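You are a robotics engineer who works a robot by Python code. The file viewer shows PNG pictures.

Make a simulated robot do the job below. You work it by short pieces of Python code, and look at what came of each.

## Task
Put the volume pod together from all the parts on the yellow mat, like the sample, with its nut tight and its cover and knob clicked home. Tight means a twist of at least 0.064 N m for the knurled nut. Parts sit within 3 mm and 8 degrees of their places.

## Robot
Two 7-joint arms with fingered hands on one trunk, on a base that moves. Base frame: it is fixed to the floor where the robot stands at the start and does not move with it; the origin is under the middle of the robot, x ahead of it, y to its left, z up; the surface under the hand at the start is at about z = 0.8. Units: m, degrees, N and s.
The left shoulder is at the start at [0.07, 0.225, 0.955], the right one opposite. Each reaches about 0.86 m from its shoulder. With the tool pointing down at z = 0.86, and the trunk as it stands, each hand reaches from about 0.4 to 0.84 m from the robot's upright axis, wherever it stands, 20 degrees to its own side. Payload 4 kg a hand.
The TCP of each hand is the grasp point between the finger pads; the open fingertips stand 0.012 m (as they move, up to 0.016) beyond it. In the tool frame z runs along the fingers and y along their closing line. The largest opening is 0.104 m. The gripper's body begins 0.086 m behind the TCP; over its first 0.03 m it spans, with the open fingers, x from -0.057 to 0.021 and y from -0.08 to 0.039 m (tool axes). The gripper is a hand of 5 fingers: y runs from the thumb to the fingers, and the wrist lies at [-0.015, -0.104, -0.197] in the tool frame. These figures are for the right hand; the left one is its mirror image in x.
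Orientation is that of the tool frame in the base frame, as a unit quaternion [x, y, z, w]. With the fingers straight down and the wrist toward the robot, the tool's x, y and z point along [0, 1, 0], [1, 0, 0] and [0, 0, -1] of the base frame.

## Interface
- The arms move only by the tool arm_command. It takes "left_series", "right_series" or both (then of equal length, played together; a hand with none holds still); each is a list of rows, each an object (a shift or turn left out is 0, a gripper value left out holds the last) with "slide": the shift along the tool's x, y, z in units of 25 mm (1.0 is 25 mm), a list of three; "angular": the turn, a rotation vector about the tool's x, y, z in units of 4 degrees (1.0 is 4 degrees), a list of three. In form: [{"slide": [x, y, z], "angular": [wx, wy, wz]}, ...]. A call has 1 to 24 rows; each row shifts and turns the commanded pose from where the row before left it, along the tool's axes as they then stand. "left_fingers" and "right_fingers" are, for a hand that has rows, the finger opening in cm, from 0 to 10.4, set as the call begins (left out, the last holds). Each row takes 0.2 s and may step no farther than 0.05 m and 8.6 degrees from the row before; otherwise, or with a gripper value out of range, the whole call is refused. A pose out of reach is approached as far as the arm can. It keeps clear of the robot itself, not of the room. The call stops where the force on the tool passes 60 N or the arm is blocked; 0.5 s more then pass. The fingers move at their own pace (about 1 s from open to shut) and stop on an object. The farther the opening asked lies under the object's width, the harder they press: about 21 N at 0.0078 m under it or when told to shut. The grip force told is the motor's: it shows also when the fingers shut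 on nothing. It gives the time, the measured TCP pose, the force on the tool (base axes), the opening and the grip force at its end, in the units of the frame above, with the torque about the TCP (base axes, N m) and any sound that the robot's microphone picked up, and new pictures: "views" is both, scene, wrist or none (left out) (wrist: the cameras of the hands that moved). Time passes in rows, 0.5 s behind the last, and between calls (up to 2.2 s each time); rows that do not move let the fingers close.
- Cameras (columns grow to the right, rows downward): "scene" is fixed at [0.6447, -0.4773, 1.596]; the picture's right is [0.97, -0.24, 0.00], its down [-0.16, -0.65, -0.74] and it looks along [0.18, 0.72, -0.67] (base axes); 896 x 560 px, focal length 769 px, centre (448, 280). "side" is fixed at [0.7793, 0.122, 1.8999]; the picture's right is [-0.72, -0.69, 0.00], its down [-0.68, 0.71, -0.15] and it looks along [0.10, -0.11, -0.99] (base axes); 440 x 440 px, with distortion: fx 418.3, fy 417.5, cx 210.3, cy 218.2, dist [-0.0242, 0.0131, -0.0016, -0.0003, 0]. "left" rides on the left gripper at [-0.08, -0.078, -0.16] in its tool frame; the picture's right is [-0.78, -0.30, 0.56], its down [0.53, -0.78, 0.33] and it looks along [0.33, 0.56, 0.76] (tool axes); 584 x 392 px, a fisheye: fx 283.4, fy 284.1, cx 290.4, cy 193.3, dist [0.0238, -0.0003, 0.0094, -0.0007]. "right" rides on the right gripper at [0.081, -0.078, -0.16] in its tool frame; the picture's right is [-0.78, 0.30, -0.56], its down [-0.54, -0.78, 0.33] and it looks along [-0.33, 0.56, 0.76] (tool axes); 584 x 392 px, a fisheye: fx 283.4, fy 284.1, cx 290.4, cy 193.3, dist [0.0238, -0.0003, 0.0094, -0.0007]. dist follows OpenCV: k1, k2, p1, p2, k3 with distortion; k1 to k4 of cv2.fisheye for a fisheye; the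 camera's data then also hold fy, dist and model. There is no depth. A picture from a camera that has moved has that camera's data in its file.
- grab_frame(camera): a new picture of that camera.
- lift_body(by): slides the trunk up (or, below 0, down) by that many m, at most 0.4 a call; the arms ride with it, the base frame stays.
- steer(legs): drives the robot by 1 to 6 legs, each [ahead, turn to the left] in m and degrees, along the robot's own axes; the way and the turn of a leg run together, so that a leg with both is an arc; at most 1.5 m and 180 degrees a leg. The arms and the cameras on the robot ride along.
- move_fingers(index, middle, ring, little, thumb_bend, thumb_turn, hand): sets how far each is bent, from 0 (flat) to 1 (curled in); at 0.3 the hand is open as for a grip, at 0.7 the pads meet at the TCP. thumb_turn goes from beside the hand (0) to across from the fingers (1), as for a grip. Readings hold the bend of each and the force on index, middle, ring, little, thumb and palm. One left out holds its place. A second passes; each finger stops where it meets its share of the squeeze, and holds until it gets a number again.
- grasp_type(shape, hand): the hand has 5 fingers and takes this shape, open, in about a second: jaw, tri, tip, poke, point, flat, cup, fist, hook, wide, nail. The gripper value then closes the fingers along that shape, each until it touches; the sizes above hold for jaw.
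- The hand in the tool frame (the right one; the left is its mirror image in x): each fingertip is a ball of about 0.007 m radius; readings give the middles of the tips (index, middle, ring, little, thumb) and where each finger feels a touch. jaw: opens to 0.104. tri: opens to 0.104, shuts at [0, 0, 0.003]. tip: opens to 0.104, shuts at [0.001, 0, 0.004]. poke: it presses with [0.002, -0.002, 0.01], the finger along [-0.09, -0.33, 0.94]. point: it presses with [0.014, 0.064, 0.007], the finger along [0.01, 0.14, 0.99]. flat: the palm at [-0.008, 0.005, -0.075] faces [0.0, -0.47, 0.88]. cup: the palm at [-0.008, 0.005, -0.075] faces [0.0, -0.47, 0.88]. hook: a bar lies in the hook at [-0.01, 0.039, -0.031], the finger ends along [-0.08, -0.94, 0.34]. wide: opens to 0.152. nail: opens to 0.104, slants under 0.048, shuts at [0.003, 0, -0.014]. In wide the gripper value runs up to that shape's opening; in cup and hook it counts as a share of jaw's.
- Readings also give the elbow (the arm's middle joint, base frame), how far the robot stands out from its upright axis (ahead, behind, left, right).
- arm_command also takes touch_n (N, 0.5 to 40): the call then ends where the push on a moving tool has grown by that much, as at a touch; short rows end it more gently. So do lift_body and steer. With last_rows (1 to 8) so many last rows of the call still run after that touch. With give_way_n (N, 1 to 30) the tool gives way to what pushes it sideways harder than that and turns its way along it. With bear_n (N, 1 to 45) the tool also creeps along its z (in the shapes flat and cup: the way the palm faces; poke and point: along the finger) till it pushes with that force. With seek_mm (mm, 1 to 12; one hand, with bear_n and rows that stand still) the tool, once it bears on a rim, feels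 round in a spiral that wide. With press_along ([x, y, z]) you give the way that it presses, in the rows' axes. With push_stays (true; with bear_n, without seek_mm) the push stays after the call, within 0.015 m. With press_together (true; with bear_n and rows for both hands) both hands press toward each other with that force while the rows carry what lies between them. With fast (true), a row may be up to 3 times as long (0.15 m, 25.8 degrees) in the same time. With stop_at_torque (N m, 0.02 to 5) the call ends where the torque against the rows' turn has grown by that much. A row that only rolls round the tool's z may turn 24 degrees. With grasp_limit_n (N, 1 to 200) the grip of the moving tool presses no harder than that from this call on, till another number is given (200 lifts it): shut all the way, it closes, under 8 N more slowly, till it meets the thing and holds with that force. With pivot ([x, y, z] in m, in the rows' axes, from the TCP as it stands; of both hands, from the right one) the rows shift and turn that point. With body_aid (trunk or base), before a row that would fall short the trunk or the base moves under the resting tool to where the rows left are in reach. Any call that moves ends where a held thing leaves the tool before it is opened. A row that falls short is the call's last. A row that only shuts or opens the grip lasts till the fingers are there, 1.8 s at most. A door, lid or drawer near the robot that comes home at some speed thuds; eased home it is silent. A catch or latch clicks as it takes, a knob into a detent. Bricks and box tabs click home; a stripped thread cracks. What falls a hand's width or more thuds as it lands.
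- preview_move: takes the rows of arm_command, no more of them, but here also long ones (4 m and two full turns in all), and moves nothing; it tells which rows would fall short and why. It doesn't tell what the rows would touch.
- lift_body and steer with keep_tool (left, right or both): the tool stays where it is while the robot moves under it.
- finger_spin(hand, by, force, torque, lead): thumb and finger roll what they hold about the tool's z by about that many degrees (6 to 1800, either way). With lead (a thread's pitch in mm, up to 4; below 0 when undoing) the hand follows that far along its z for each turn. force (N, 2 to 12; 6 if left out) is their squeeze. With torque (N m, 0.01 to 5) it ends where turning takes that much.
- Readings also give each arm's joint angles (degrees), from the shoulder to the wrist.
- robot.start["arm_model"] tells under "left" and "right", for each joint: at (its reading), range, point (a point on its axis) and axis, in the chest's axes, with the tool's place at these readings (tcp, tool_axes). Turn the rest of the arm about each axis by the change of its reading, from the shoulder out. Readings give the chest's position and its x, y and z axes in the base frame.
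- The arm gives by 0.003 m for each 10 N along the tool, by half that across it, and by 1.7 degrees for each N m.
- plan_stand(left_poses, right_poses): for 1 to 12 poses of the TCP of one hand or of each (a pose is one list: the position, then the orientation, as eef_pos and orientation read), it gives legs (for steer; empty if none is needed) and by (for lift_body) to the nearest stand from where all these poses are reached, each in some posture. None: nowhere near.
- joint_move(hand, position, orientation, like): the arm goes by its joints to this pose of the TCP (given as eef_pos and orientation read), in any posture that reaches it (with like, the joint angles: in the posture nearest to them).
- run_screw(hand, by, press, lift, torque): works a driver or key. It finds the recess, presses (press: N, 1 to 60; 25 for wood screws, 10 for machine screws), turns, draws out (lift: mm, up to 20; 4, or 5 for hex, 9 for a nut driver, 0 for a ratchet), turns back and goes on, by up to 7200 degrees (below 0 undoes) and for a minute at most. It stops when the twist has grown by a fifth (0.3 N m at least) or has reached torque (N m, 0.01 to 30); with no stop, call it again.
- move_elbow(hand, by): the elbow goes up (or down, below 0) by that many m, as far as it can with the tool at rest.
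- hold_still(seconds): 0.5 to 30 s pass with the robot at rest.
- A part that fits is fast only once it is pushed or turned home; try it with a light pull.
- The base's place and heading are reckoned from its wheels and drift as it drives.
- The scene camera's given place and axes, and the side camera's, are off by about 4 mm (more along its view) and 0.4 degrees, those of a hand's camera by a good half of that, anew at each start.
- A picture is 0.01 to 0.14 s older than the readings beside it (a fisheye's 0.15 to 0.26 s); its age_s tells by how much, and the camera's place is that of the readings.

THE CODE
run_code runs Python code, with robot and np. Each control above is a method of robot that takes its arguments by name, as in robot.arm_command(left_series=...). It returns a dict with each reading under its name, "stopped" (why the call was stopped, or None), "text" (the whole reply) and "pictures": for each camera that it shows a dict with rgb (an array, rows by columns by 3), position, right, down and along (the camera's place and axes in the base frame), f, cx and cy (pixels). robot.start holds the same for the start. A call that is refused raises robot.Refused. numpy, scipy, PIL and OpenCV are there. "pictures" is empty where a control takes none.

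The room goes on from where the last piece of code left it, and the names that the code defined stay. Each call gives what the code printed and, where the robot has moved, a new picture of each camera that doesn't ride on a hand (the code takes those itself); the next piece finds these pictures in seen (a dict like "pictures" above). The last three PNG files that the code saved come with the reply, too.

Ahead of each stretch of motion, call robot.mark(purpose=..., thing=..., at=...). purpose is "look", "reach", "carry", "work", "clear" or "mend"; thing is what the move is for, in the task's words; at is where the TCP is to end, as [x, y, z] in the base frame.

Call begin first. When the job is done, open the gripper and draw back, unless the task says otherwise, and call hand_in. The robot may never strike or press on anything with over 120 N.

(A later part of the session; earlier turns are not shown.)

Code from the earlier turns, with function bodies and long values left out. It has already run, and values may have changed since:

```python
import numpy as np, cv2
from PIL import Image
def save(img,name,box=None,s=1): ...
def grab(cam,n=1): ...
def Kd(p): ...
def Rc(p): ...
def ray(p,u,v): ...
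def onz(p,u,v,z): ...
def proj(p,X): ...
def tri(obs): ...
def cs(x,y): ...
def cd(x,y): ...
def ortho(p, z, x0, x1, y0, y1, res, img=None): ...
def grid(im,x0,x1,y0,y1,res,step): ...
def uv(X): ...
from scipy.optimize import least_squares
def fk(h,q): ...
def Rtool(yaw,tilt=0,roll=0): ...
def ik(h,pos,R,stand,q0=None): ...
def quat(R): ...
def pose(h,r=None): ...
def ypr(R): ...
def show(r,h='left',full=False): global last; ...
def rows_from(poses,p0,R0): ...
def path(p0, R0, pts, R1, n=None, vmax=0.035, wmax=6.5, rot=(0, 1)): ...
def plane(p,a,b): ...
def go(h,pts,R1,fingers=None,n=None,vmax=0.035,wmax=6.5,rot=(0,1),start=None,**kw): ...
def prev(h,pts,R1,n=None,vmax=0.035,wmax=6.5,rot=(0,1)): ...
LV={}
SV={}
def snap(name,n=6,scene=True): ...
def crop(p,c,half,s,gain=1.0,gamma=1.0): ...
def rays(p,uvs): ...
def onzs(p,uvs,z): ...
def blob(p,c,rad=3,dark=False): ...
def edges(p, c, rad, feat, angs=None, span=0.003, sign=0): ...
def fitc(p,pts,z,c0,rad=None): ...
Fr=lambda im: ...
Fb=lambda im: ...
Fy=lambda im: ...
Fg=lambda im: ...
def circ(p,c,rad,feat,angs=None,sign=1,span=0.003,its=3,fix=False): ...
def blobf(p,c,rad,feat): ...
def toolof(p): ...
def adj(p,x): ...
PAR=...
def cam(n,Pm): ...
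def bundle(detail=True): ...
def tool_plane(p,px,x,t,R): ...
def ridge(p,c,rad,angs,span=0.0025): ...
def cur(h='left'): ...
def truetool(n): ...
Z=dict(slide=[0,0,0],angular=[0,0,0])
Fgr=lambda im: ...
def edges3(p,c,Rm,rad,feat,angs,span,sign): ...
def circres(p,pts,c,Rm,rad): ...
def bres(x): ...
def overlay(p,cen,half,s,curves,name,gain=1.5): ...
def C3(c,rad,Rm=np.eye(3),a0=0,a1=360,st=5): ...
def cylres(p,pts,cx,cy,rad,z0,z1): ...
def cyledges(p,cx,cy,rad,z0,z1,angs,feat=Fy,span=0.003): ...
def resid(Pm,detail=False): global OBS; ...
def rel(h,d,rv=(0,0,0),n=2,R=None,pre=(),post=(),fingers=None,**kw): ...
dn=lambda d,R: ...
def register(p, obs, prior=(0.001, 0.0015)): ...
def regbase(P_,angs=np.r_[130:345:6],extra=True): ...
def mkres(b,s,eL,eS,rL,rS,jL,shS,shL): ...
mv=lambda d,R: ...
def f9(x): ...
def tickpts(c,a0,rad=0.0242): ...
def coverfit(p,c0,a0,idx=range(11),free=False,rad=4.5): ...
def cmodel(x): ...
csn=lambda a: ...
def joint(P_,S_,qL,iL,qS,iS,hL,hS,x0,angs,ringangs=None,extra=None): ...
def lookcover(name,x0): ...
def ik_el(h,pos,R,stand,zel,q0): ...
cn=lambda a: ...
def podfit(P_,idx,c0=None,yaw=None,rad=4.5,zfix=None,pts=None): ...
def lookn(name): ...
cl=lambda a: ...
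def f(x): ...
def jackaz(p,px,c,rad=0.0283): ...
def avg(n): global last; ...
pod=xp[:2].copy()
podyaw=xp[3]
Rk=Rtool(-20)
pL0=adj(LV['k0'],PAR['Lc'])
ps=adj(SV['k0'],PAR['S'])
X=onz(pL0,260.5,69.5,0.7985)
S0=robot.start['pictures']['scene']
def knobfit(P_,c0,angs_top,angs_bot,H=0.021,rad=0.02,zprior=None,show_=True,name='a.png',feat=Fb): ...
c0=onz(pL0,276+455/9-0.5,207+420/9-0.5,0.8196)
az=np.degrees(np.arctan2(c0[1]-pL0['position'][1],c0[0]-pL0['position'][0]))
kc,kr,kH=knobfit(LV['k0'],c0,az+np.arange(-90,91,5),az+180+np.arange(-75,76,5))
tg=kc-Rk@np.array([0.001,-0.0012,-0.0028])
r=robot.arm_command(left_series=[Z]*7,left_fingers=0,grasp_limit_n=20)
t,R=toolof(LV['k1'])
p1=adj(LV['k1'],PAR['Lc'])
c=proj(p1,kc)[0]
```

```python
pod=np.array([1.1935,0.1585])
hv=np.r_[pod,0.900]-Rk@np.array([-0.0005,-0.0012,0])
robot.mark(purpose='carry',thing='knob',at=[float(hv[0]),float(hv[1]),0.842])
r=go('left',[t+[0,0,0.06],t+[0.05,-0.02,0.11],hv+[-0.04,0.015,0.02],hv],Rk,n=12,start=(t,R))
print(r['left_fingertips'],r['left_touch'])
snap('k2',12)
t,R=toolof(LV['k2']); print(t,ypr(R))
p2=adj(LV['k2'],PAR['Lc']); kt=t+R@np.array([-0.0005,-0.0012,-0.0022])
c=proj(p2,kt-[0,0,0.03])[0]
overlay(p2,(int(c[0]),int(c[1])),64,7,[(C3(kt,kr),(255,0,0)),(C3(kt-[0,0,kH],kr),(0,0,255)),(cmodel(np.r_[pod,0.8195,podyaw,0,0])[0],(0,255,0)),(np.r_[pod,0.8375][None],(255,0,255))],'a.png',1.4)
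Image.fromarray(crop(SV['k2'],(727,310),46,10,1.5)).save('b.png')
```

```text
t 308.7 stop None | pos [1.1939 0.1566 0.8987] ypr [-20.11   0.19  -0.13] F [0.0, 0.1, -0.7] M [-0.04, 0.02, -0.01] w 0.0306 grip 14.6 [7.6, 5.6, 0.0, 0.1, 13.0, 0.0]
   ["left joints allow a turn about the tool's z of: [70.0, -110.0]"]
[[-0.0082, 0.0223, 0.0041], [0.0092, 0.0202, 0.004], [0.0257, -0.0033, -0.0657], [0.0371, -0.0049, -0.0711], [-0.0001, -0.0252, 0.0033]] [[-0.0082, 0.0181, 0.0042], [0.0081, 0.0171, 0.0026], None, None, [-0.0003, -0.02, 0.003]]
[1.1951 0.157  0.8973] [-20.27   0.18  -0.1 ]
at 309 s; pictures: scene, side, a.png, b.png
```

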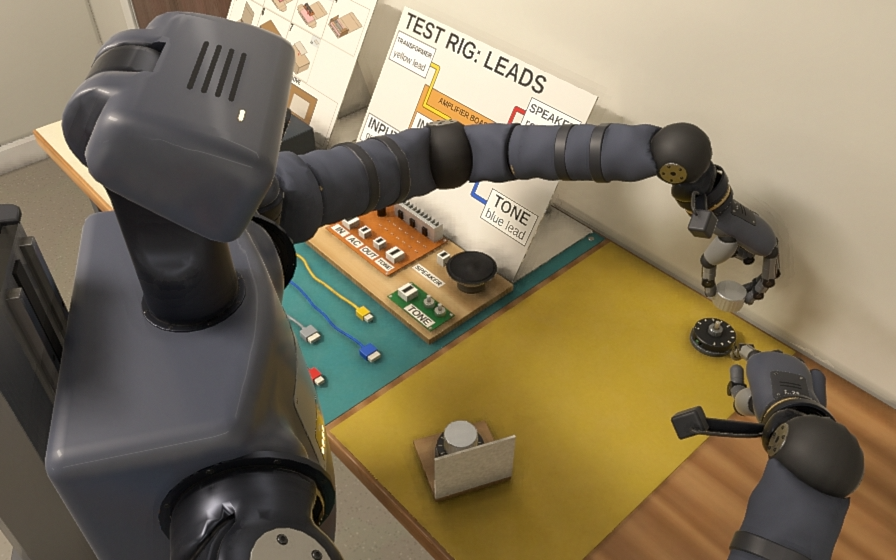

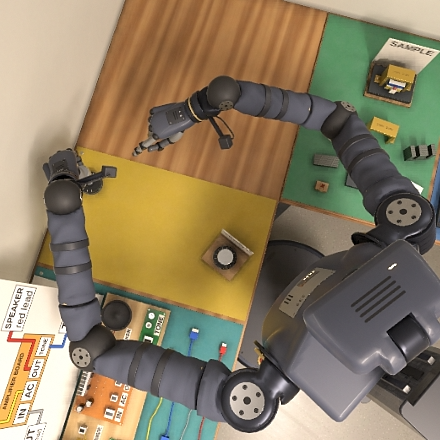

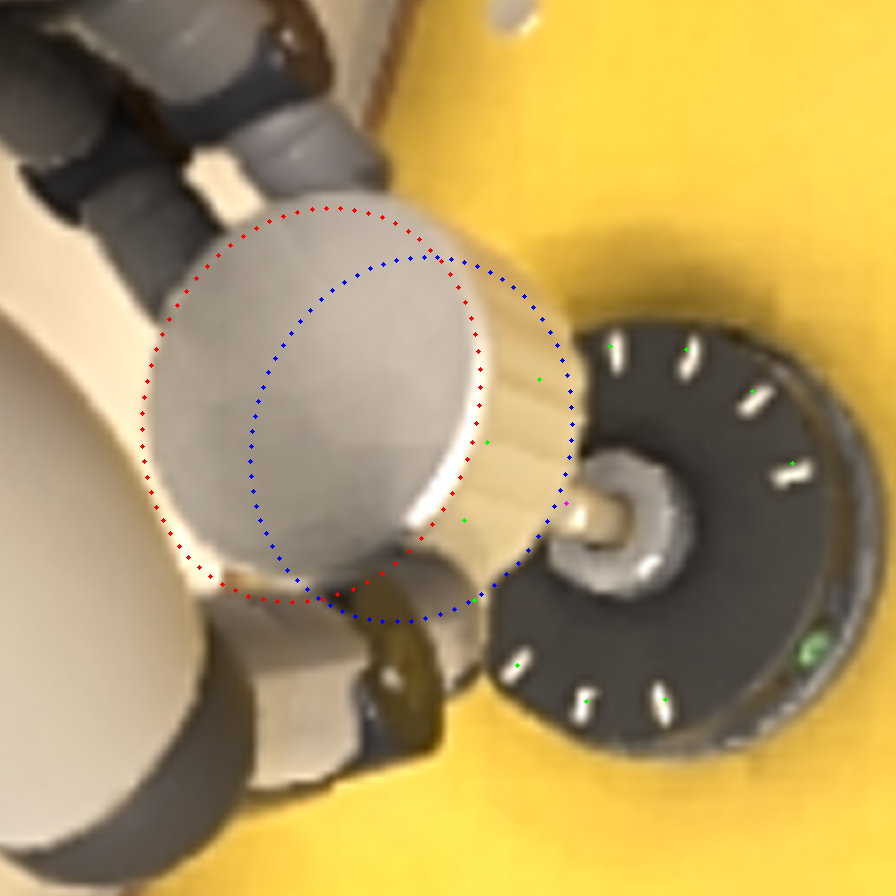

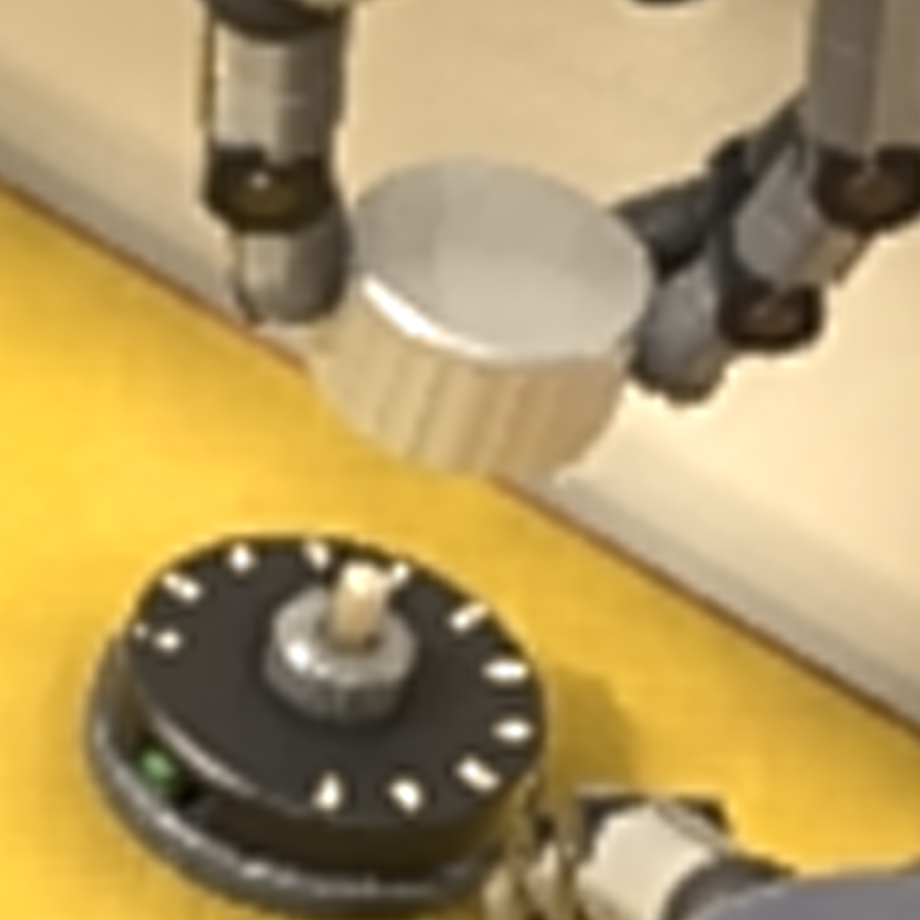

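```python
x2,p2=podfit(LV['k2'],[0,1,2,7,8,9,10],c0=pod+[-0.0005,0.0],rad=3.5)
# scene: pod from ticks
ps=adj(SV['k2'],PAR['S'])
mod=lambda x:cmodel(np.r_[x,0,0])[0]
x0=np.r_[pod,0.8195,np.radians(193)]
q0=proj(ps,mod(x0)); print(q0.round(1))
idx=[0,1,2,3,5,6,7,8,9,10]
cr=np.array([[168,638],[180,586],[241,556],[317,553],[467,617],[506,668],[512,729],[477,772],[405,794],[328,793]])/10+[681-0.5,264-0.5]
q=np.array([blob(SV['k2'],u,2.5) for u in cr]); print(q-cr)
s=least_squares(lambda x:np.r_[(proj(ps,mod(x)[idx])-q).ravel()/0.2,(x[2]-0.8192)/0.0005],x0,loss='soft_l1',x_scale=[.001]*3+[.02]); xs=s.x; print('scene pod',xs[:3],np.degrees(xs[3]),s.fun.round(1))
print('shaft tip pred scene',(proj(ps,np.r_[xs[:2],0.8375])+0.5-[681,264])*10)
a=crop(LV['k1'],(306,238),44,9,1.3); b=crop(LV['k2'],(306,238),44,9,1.3)
Image.fromarray(np.hstack([a,b])).save('a.png')
print(proj(p2,kt))
```

```text
pod [1.1937 0.1593 0.8176] 193.2 in tool [ 0.0019 -0.0024  0.0797] res [-0.2 -0.5  0.   0.4 -0.2  0.4 -0.7  0.1  0.4 -0.9  0.5  0.1  0.   0.1 -0.9] sd [0.0003 0.0002 0.0007]
[[697.8 327.1]
 [700.3 322.2]
 [706.  319.3]
 [713.8 318.8]
 [721.9 321. ]
 [728.7 325.3]
 [732.8 330.9]
 [733.1 336.6]
 [729.5 341.1]
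 [722.8 343.4]
 [714.4 342.9]]
[[ 0.5005  0.7008]
 [ 0.6298  0.4694]
 [ 0.2507 -1.2041]
 [ 0.8114 -1.4086]
 [ 0.881   0.0611]
 [ 0.6086  0.7034]
 [ 0.6394  0.5996]
 [ 0.3084  0.6432]
 [ 0.6788  0.5012]
 [ 0.5709  0.6206]]
scene pod [1.1923 0.1586 0.8192] 193.44382486052692 [-4.3 -3.   1.3 -0.4  1.1  8.  -1.   8.1 -1.5  0.8  0.7  0.  -0.6 -1.4  0.9 -0.4  1.7  1.  -0.8 -1.2  0.1]
shaft tip pred scene [[372.3476 584.5098]]
[[295.1631 245.3804]]
at 309 s; pictures: a.png
```

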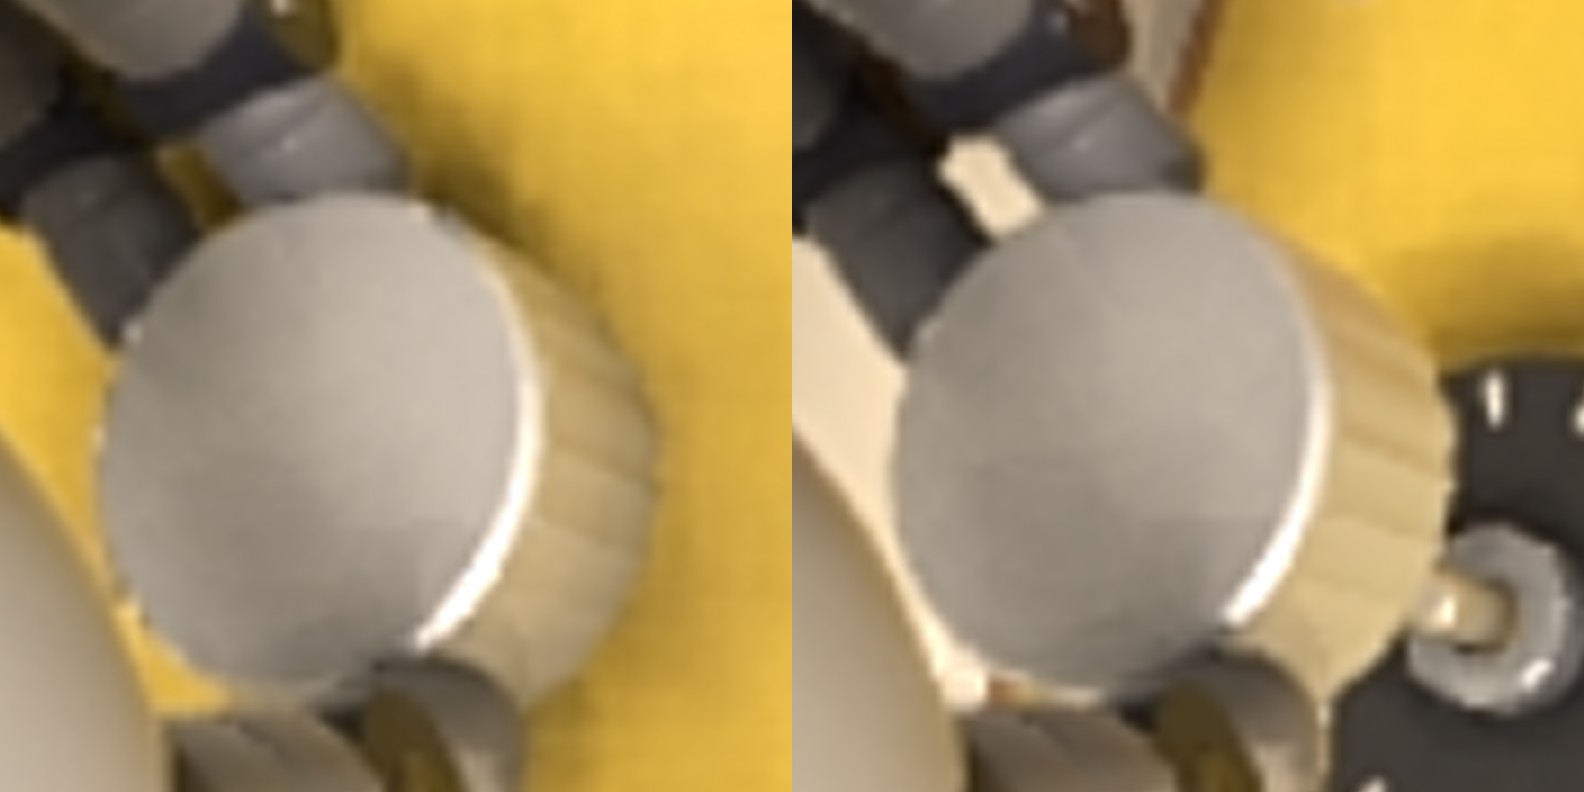

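```python
Fg=lambda im:im.mean(2)
t,R=toolof(LV['k2']); p2=adj(LV['k2'],PAR['Lc'])
t1,R1=toolof(LV['k1']); p1=adj(LV['k1'],PAR['Lc'])
ck=np.array([-0.0018,-0.0003,-0.0022])
az=np.degrees(np.arctan2((t-p2['position'])[1],(t-p2['position'])[0])); print(az)
for it in range(2):
    c2=t+R@ck; c1=t1+R1@ck
    eA=edges(p2,c2,0.0198,Fg,az+np.arange(-65,-4,4),0.0018,-1)      # far rim against the fingers
    eB=edges(p1,c1,0.0198,Fb,az+np.arange(10,80,4),0.0018,-1)       # far rim against the mat
    eC=edges(p2,c2-[0,0,0.02],0.0198,Fg,az+180+np.arange(-50,-5,3),0.0018,-1)
    eC2=edges(p2,c2-[0,0,0.02],0.0198,Fg,az+180+np.arange(12,36,3),0.0018,-1)
    eD=edges(p2,c2-[0,0,0.02],0.0198,Fb,az+180+np.arange(48,85,4),0.0018,-1)
    eE=edges(p1,c1-[0,0,0.02],0.0198,Fb,az+180+np.arange(-55,85,4),0.0018,-1)
    eC=np.vstack([eC,eC2,eD])
    def f(x):
        c2=t+R@x[:3]; c1=t1+R1@x[:3]; I=np.eye(3)
        return np.r_[circres(p2,eA,c2,I,x[3])/.25,circres(p1,eB,c1,I,x[3])/.25,circres(p2,eC,c2-[0,0,x[4]],I,x[3])/.4,circres(p1,eE,c1-[0,0,x[4]],I,x[3])/.4,(x[2]+0.0022)/0.0007,(x[4]-0.020)/0.0005,(x[3]-0.0198)/0.0002]
    s=least_squares(f,np.r_[ck,0.0198,0.02],loss='soft_l1',x_scale=0.001); ck=s.x[:3]; print(s.x,np.sqrt(np.mean(s.fun**2)),np.sqrt(np.diag(np.linalg.inv(s.jac.T@s.jac))))
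print(s.fun.round(1))
c2=t+R@ck; print('knob top',c2,'pod',x2[:3])
c=proj(p2,c2)[0]; cen=(int(c[0])+10,int(c[1]))
overlay(p2,cen,48,9,[(C3(c2,s.x[3]),(255,0,0)),(C3(c2-[0,0,s.x[4]],s.x[3]),(0,0,255))],'a.png',1.3)
overlay(ps,(727,310),46,10,[(C3(c2,s.x[3],st=10),(255,0,0)),(C3(c2-[0,0,s.x[4]],s.x[3],st=10),(0,0,255)),(cmodel(np.r_[x2,0,0])[0],(0,255,0)),(C3(np.r_[x2[:2],x2[2]+0.0185],0.003,st=45),(255,0,255))],'b.png',1.4)
```

```text
25.203233456474706
[-0.0013  0.0002 -0.0022  0.0197  0.0218] 2.744324345400896 [0.0004 0.0004 0.0007 0.0001 0.0006]
[-0.0011  0.0003 -0.0022  0.0197  0.0221] 2.73677430699724 [0.0004 0.0004 0.0007 0.0001 0.0005]
[-1.4 -0.6  1.5  7.7 -8.4 -6.8 -0.2  1.4  0.5  1.1  0.8 -0.3  3.1  3.3  0.3  0.3  3.4  2.3 -0.5 -0.  -1.3 -3.2 -3.7 -6.2 -5.6 -5.5 -5.3  2.4  3.6
 -6.  -1.   1.4  1.6 -6.7 -5.   1.4  1.1  0.2  0.7  0.9  0.9  1.   0.1 -0.  -0.8 -0.   0.1  0.5  1.4  1.7  1.1  1.7  2.5  2.6  2.2  2.5  1.1  0.2
 -0.3  3.6  4.9  4.  -1.3 -0.9 -2.4 -5.4  1.7  0.9  0.6  1.5  0.9  0.3  0.   0.2 -0.1 -0.2 -0.2 -1.  -1.4 -1.6 -1.6 -3.2 -0.8 -1.5 -1.3 -2.3 -3.8
 -3.2 -0.1 -2.  -3.3 -3.7 -3.  -0.5 -0.6 -0.1  0.3  1.  -0.   4.2 -0.4]
knob top [1.195  0.1559 0.8995] pod [1.1937 0.1593 0.8176]
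at 309 s; pictures: a.png, b.png
```

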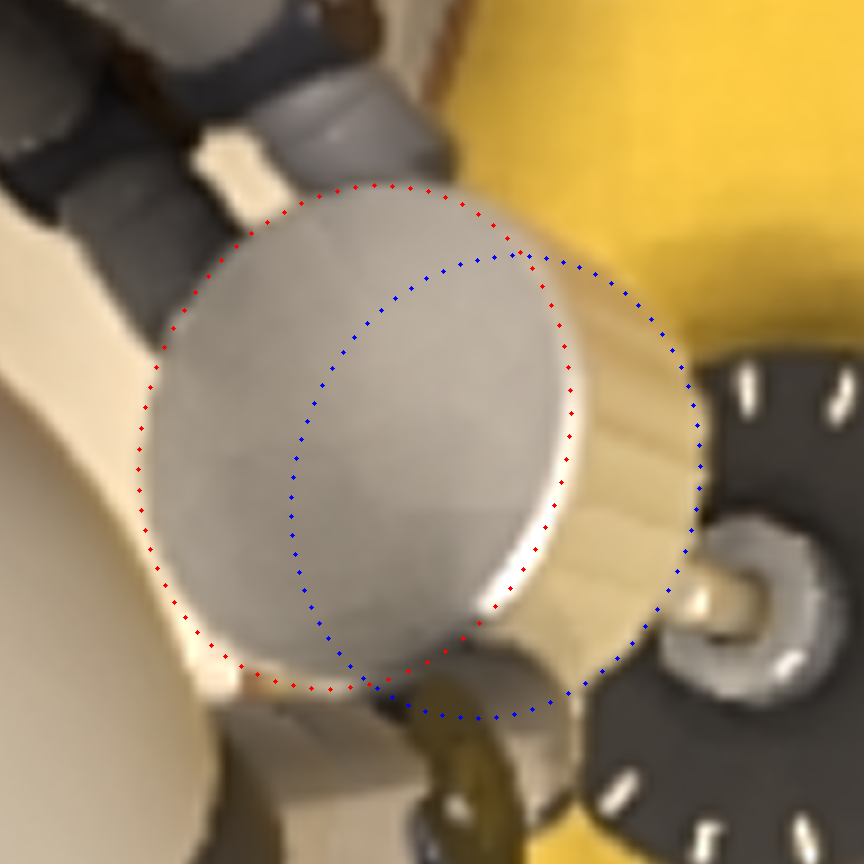

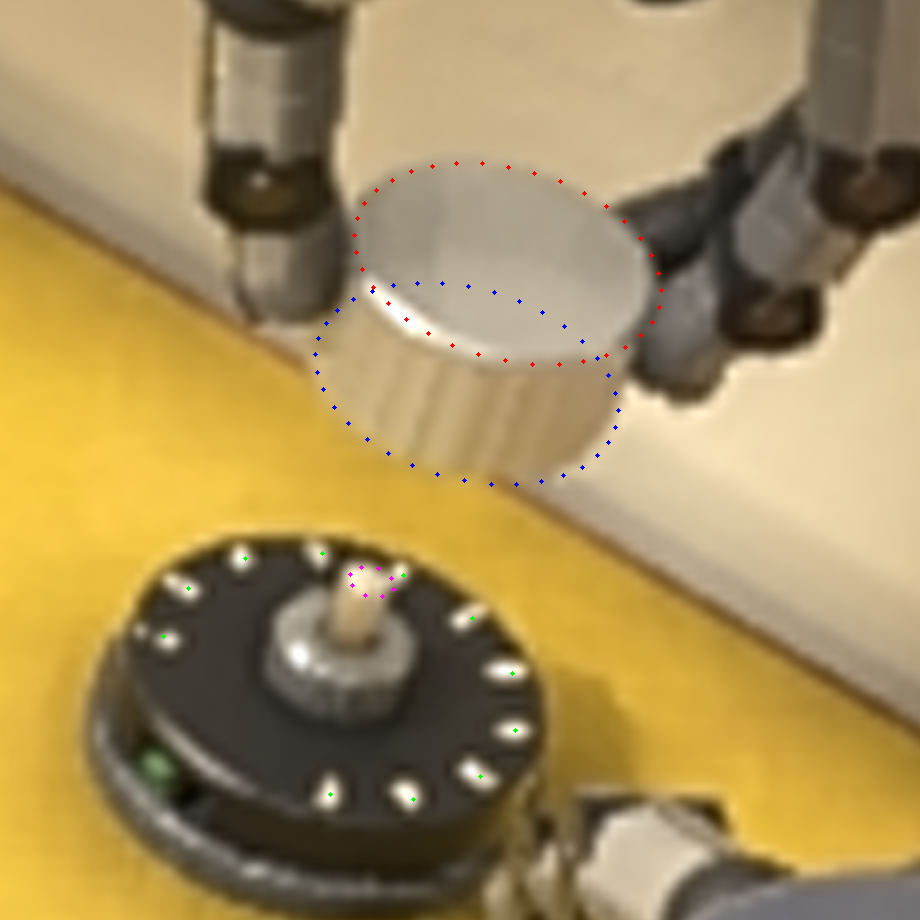

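```python
ck=np.array([-0.0013,0.0001,-0.0022]); kH=0.0215
Rk=Rtool(-20)
tg=np.r_[x2[:2],x2[2]+0.0185+0.002+kH]-Rk@ck; print(t,tg)
robot.mark(purpose='carry',thing='knob',at=[float(tg[0]),float(tg[1]),0.842])
r=go('left',[np.r_[tg[:2],t[2]-0.012],tg],Rk,n=5,start=(t,R))
snap('k3',12)
t,R=toolof(LV['k3']); print(t,ypr(R))
p3=adj(LV['k3'],PAR['Lc']); c3=t+R@ck; print('knob top',c3)
c=proj(p3,c3)[0]; cen=(int(c[0])+22,int(c[1])+8)
overlay(p3,cen,52,9,[(C3(c3,0.0197),(255,0,0)),(C3(c3-[0,0,kH],0.0197),(0,0,255)),(cmodel(np.r_[x2,0,0])[0],(0,255,0))],'a.png',1.4)
ps=adj(SV['k3'],PAR['S'])
overlay(ps,(719,322),36,13,[(C3(c3,0.0197,st=10),(255,0,0)),(C3(c3-[0,0,kH],0.0197,st=10),(0,0,255)),(cmodel(np.r_[x2,0,0])[0],(0,255,0))],'b.png',1.4)
```

```text
[1.1951 0.157  0.8973] [1.194  0.1606 0.8574]
t 310.1 stop None | pos [1.1957 0.1618 0.8597] ypr [-19.63  -0.07  -0.09] F [-0.5, -0.2, -1.1] M [0.0, 0.02, -0.01] w 0.0307 grip 14.1 [7.5, 5.6, 0.0, 0.0, 13.0, 0.0]
   ["left joints allow a turn about the tool's z of: [70.0, -110.0]"]
[1.1943 0.1621 0.859 ] [-19.7    0.12  -0.08]
knob top [1.1939 0.1608 0.8613]
at 310 s; pictures: scene, side, a.png, b.png
```

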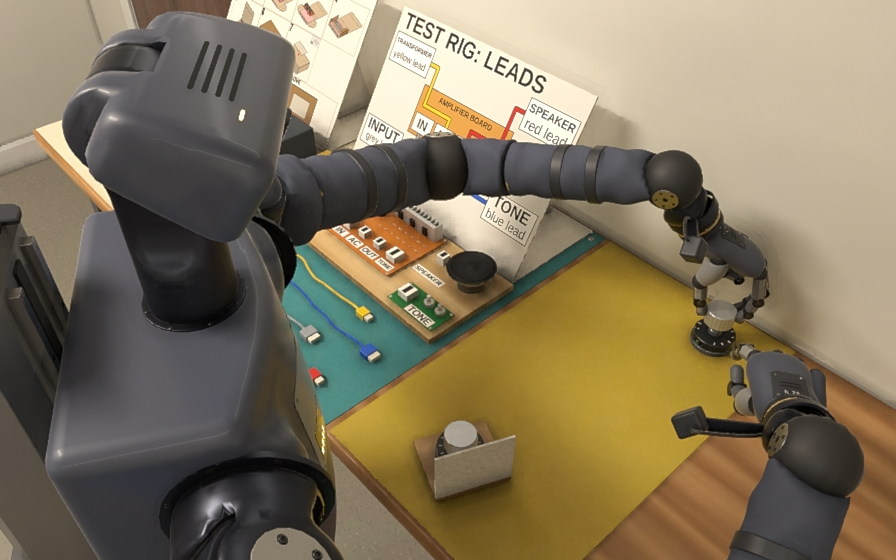

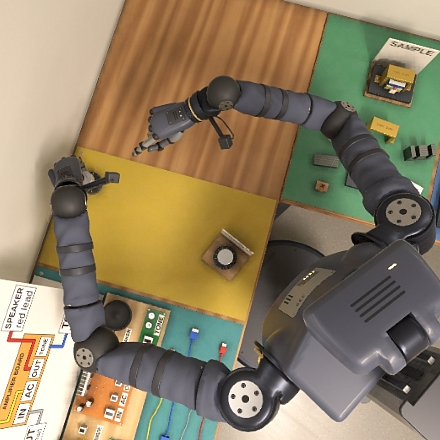

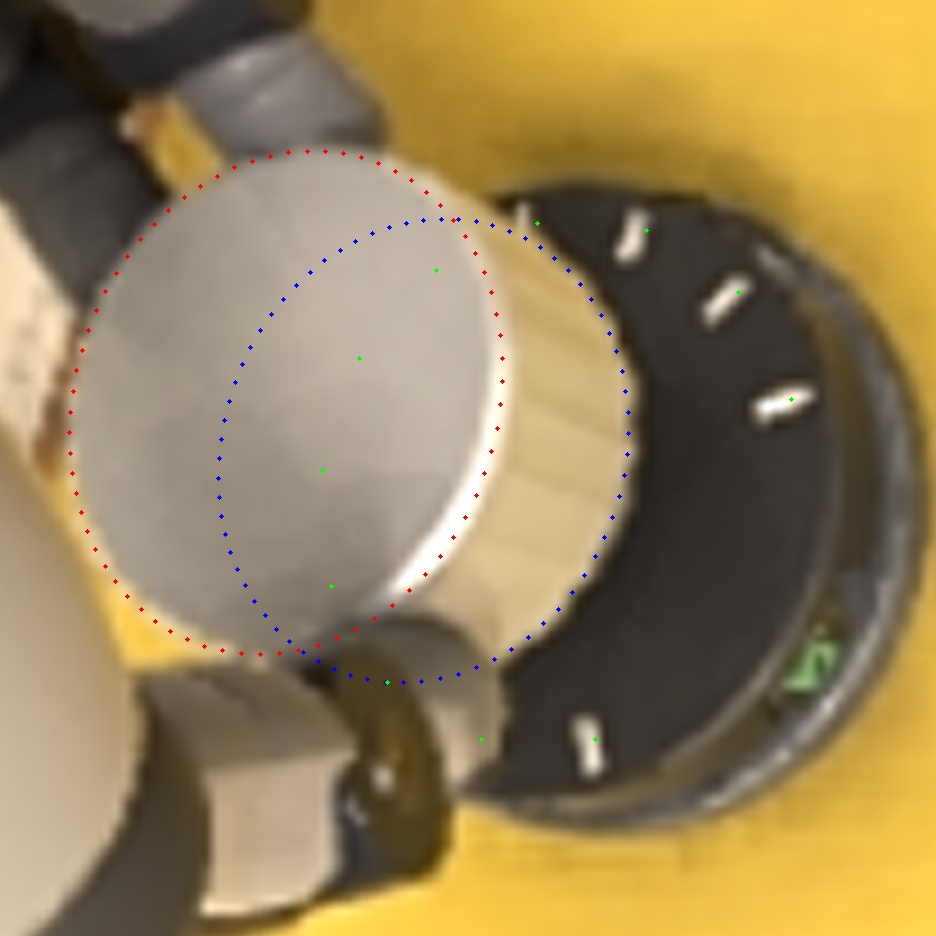

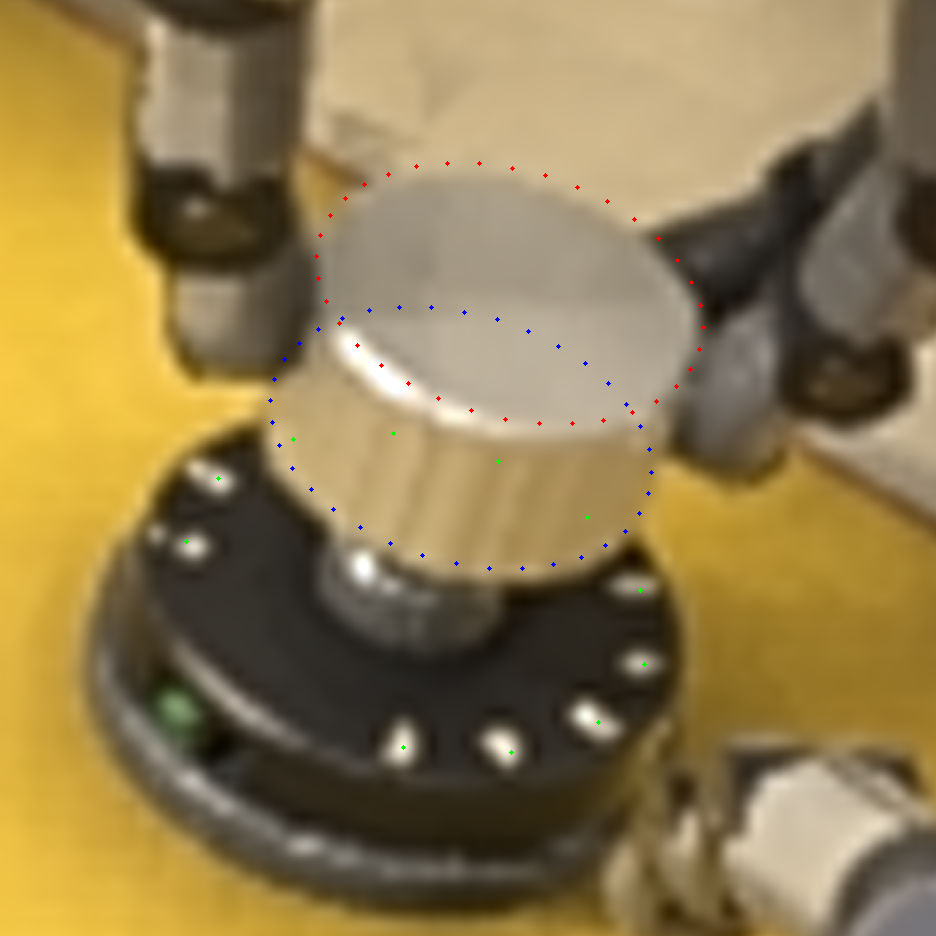

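```python
def offs(k,idxL,idxS,zk=None):
    t,R=toolof(LV[k]); p=adj(LV[k],PAR['Lc']); ps=adj(SV[k],PAR['S']); ck_=t+R@ck
    mod=lambda x:cmodel(np.r_[x,0,0])[0]
    qL=np.array([blob(LV[k],u,4) for u in proj(p,mod(x2)[idxL])])
    qS=np.array([blob(SV[k],u,2.3) for u in proj(ps,mod(x2)[idxS])])
    azs=np.degrees(np.arctan2(ck_[1]-ps['position'][1],ck_[0]-ps['position'][0]))
    c0=ck_-[0,0,0.001]
    eb=edges(ps,c0-[0,0,kH],0.0197,Fg,azs+180+np.arange(-55,60,5),0.003,-1)
    et=edges(ps,c0,0.0197,Fr,azs+np.arange(-30,60,5),0.004,1)
    def f(x):
        sh=x[4:7]
        return np.r_[(proj(p,mod(x[:4])[idxL])-qL).ravel()/0.2,(proj(ps,mod(x[:4])[idxS]+sh)-qS).ravel()/0.2,
                     circres(ps,eb,ck_+sh-[0,0,kH],np.eye(3),0.0197)/0.5,circres(ps,et,ck_+sh,np.eye(3),0.0197)/0.5,sh/0.002,(x[2]-0.8185)/0.0015]
    s=least_squares(f,np.r_[x2,0,0,0],loss='soft_l1',x_scale=[.001]*3+[.02]+[.001]*3)
    print('pod',s.x[:3],np.degrees(s.x[3]).round(1),'shift',s.x[4:],'knob',ck_,'pod-knob',s.x[:3]-ck_,'sd',np.sqrt(np.diag(np.linalg.inv(s.jac.T@s.jac)))[:3]); print(s.fun.round(1))
    return s.x,ck_
x3,c3=offs('k3',[0,8,9,10],[0,1,6,7,8,9,10])
xx,_=podfit(LV['k3'],[0,8,9,10],c0=x2[:2],yaw=x2[3],rad=4)
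print(xx[:3]-c3)
```

```text
pod [1.1933 0.1603 0.8188] 194.3 shift [-0.0007 -0.0012 -0.0005] knob [1.1939 0.1608 0.8613] pod-knob [-0.0006 -0.0005 -0.0425] sd [0.0002 0.0001 0.0004]
[-0.8  0.4  0.  -1.1  0.4 -0.9 -0.4  0.7 -5.1 -1.1 -0.   1.3 -2.6  0.6 -0.6 -1.3  1.2  0.1  2.3  1.8 -0.2  0.1  1.6  1.4  1.1  0.9  0.8  0.6  1.4
  0.6 -2.2 -1.3  0.3 -0.   0.6  0.5  0.1 -0.1  0.1  0.   0.1  0.2  0.5  0.4  0.   0.8  0.1 -0.1  0.3 -0.5  0.5  0.1  0.1  0.9  0.5  0.1  0.3  0.2
  0.2  0.3 -0.7 -1.4 -0.3 -0.6 -0.3  0.2]
pod [1.1935 0.1605 0.8181] 194.5 in tool [-0.0017 -0.0003  0.041 ] res [ 0.2  0.2 -0.1 -0.4  0.2 -0.6 -0.4  0.7 -0.4] sd [0.0004 0.0002 0.0007]
[-0.0004 -0.0004 -0.0432]
at 310 s; pictures: none, as the robot has not moved
```

```python
R=pose('left')[1]
robot.mark(purpose='carry',thing='knob',at=[1.1945,0.1612,0.841])
rows=[mv([-0.0004,-0.0003,-0.003],R)]+[dn(0.002,R)]*10
r=robot.arm_command(left_series=rows,touch_n=2.5); show(r,'left'); print(r['left_fingertips'],r['left_touch'])
snap('k4',10)
def vis(k):
    t,R=toolof(LV[k]); print(t,ypr(R))
    p=adj(LV[k],PAR['Lc']); c3=t+R@ck; print('knob top',c3)
    c=proj(p,c3)[0]; cen=(int(c[0])+16,int(c[1])+6)
    overlay(p,cen,52,9,[(C3(c3,0.0197),(255,0,0)),(C3(c3-[0,0,kH],0.0197),(0,0,255)),(cmodel(np.r_[x3[:4],0,0])[0],(0,255,0))],'a.png',1.4)
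    ps=adj(SV[k],PAR['S'])
    overlay(ps,(717,328),36,13,[(C3(c3+x3[4:7],0.0197,st=10),(255,0,0)),(C3(c3+x3[4:7]-[0,0,kH],0.0197,st=10),(0,0,255)),(cmodel(np.r_[x3[:4],0,0])[0]+x3[4:7],(0,255,0))],'b.png',1.4)
vis('k4')
```

```text
t 313.0 stop stopped in row 11 (left hand): the force on the tool changed by as much as was asked; the commanded pose now lies on the row's line, as far along as the tool got | pos [1.1938 0.1607 0.8396] ypr [-19.63  -0.07  -0.09] F [0.3, -0.4, -0.7] M [-0.01, 0.03, 0.02] w 0.0308 grip 17.2 [9.8, 7.0, 0.0, 0.0, 15.8, 0.0]
   ["left joints allow a turn about the tool's z of: [70.0, -110.0]", 'heard: snap', "stopped in row 11 (left hand): the force on the tool changed by as much as was asked; the commanded pose now lies on the row's line, as far along as the tool got"]
[[-0.0077, 0.022, 0.0042], [0.0092, 0.0202, 0.004], [0.0257, -0.0033, -0.0657], [0.0371, -0.0049, -0.0711], [-0.0001, -0.0252, 0.0033]] [[-0.0073, 0.0182, 0.0041], [0.0082, 0.0158, 0.0037], None, None, [-0.0014, -0.0195, 0.0031]]
[1.193  0.1609 0.8378] [-19.6    0.09  -0.2 ]
knob top [1.1926 0.1596 0.84  ]
at 313 s; pictures: scene, side, a.png, b.png
```

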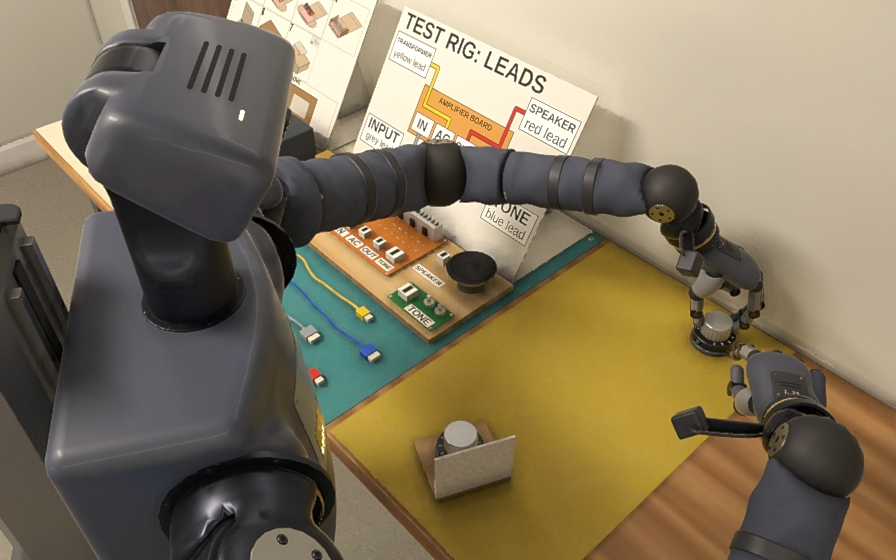

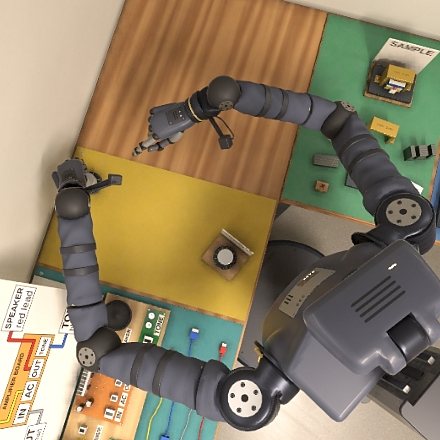

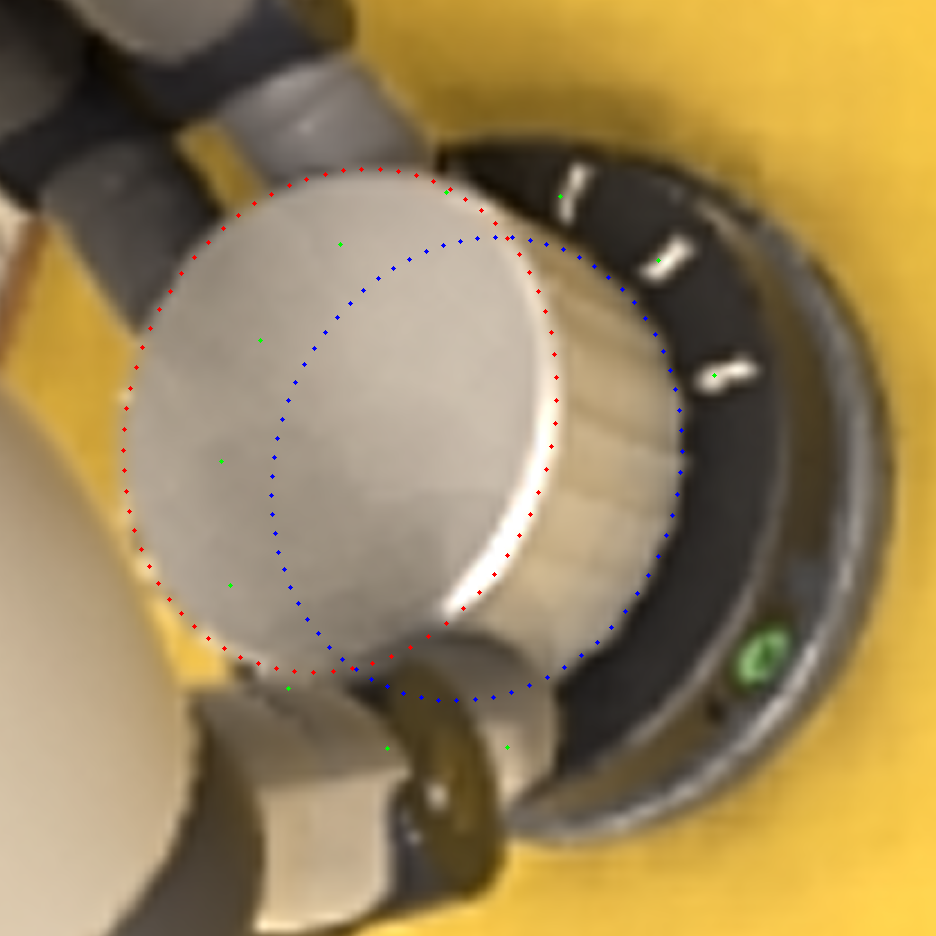

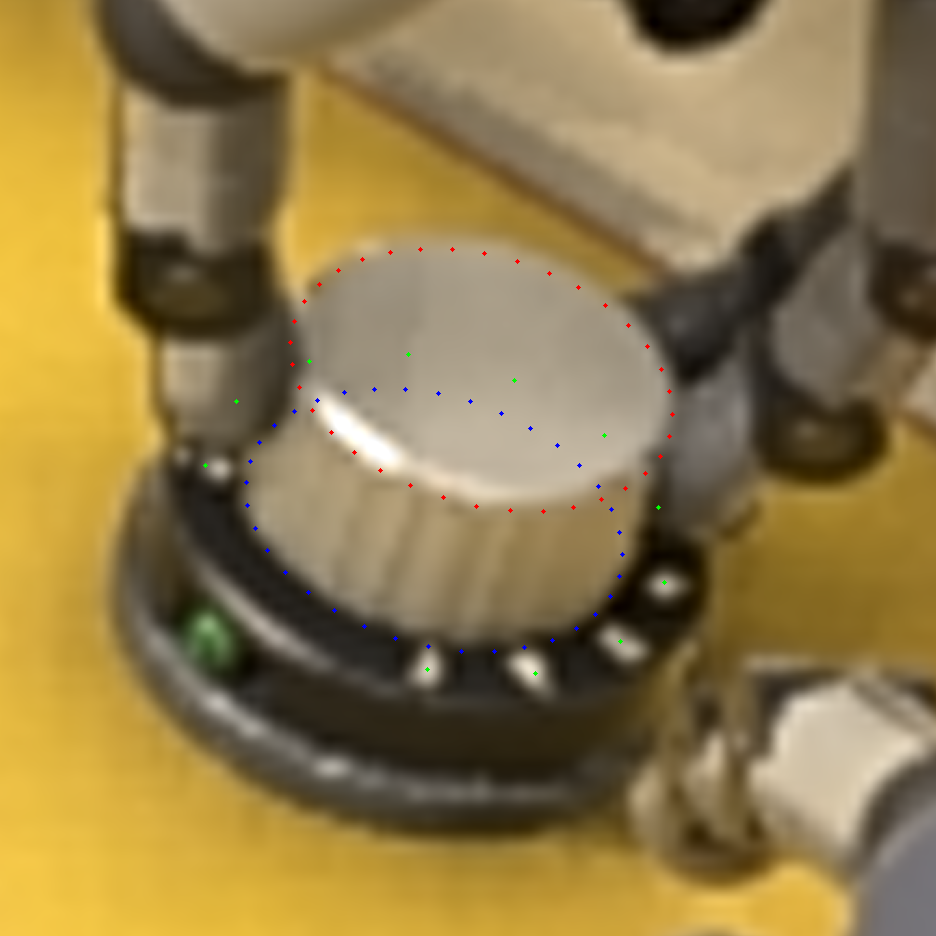

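```python
R=pose('left')[1]; z0=pose('left')[0][2]
robot.mark(purpose='work',thing='knob',at=[1.1938,0.1607,0.839])
r=robot.arm_command(left_series=[Z]*5,bear_n=7); show(r,'left'); print(r.get('left_mean force'),r['left_touch'])
snap('k5',8)
vis('k5')
```

```text
t 314.1 stop None | pos [1.1944 0.1602 0.8383] ypr [-19.54   0.35  -0.1 ] F [0.1, 1.0, 6.6] M [-0.07, 0.02, 0.03] w 0.0299 grip 19.9 [10.6, 9.4, 0.0, 0.0, 19.8, 0.1]
   ["left joints allow a turn about the tool's z of: [70.0, -110.0]"]
[-0.34, 0.42, 4.13] [[-0.0081, 0.0182, 0.004], [0.007, 0.0162, 0.0035], None, None, [-0.0011, -0.0199, 0.0032]]
[1.1928 0.1624 0.8376] [-19.59   0.47  -0.07]
knob top [1.1925 0.1611 0.8398]
at 314 s; pictures: scene, side, a.png, b.png
```

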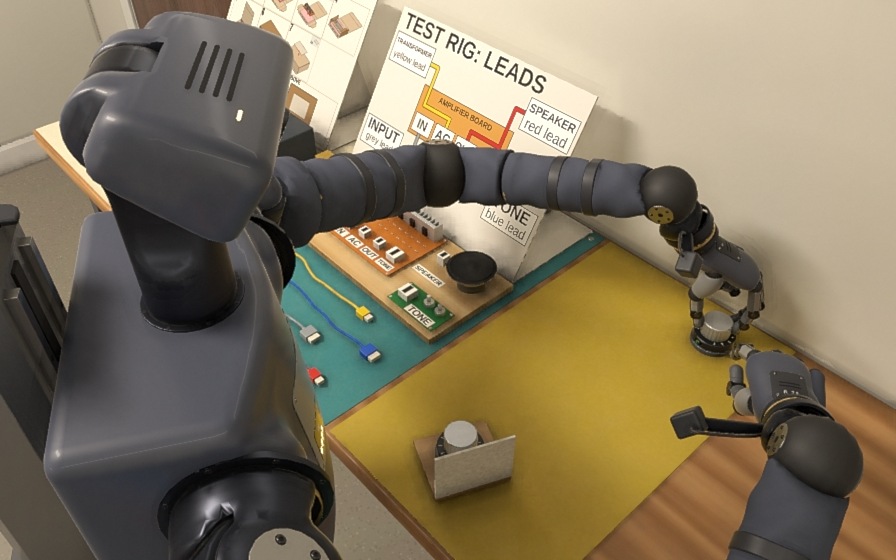

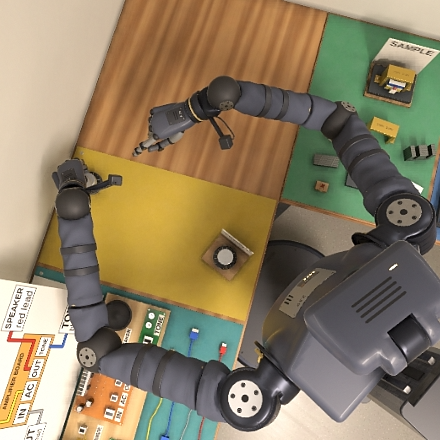

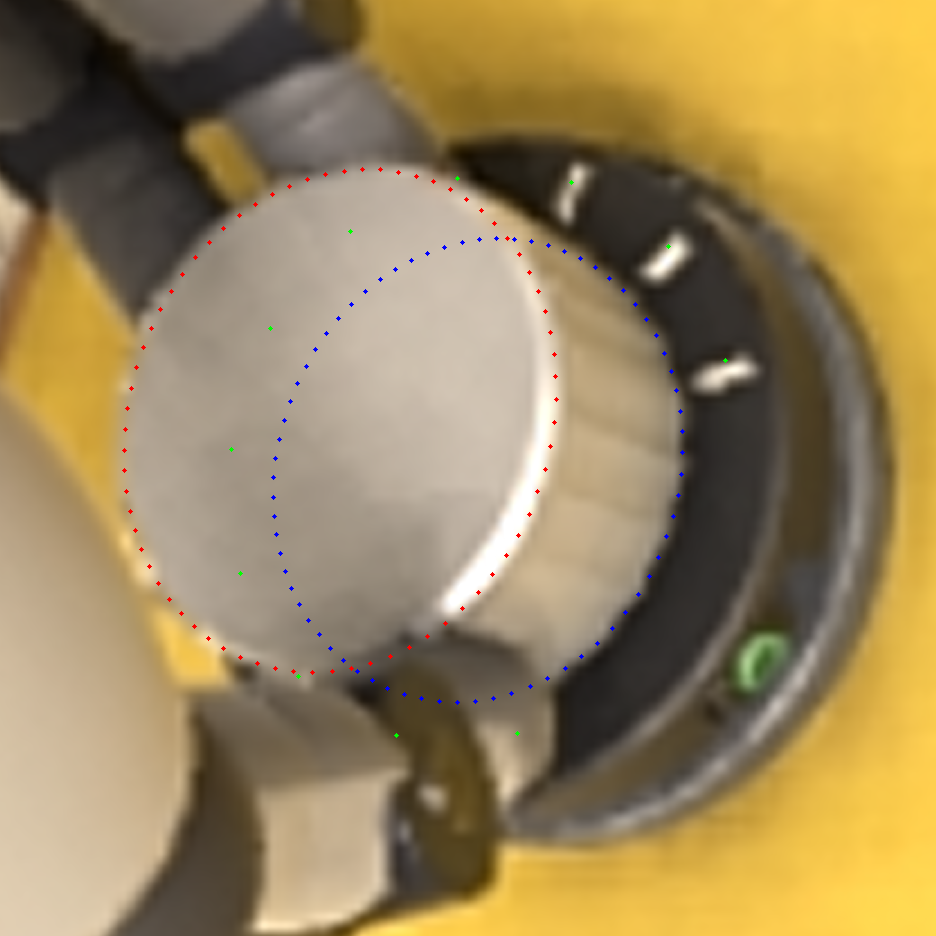

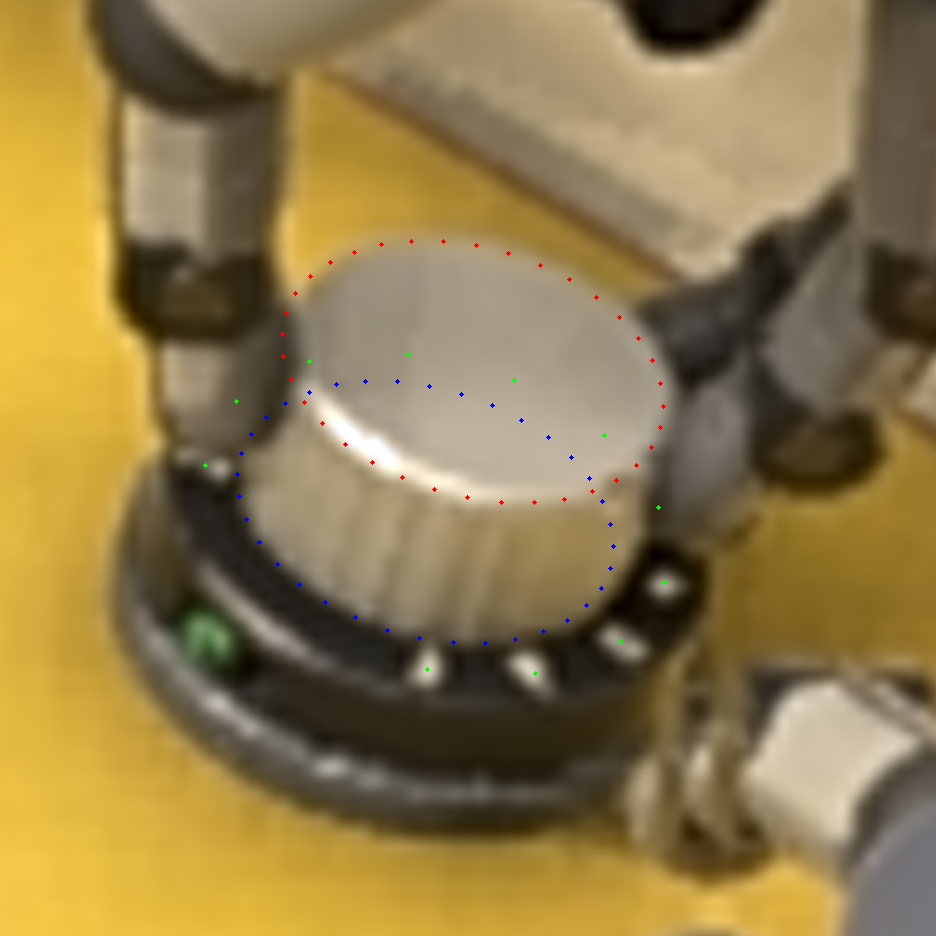

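```python
R=pose('left')[1]
robot.mark(purpose='work',thing='knob',at=[1.1938,0.1607,0.845])
r=robot.arm_command(left_series=[dn(-0.002,R)]*4); show(r,'left')
snap('k6',8)
t,R=toolof(LV['k6']); print(t)
Image.fromarray(np.hstack([crop(LV['k5'],(312,250),50,7,1.4),crop(LV['k6'],(312,250),50,7,1.4)])).save('a.png')
Image.fromarray(np.hstack([crop(SV['k5'],(717,330),32,11,1.4),crop(SV['k6'],(717,330),32,11,1.4)])).save('b.png')
```

```text
t 315.2 stop None | pos [1.1938 0.1608 0.8393] ypr [-19.63  -0.07  -0.09] F [0.6, 0.2, -2.5] M [-0.03, -0.02, 0.0] w 0.0292 grip 13.8 [8.4, 5.6, 0.0, 0.0, 13.3, 0.0]
   ["left joints allow a turn about the tool's z of: [70.0, -110.0]"]
[1.1934 0.1604 0.8388]
at 315 s; pictures: scene, side, a.png, b.png
```

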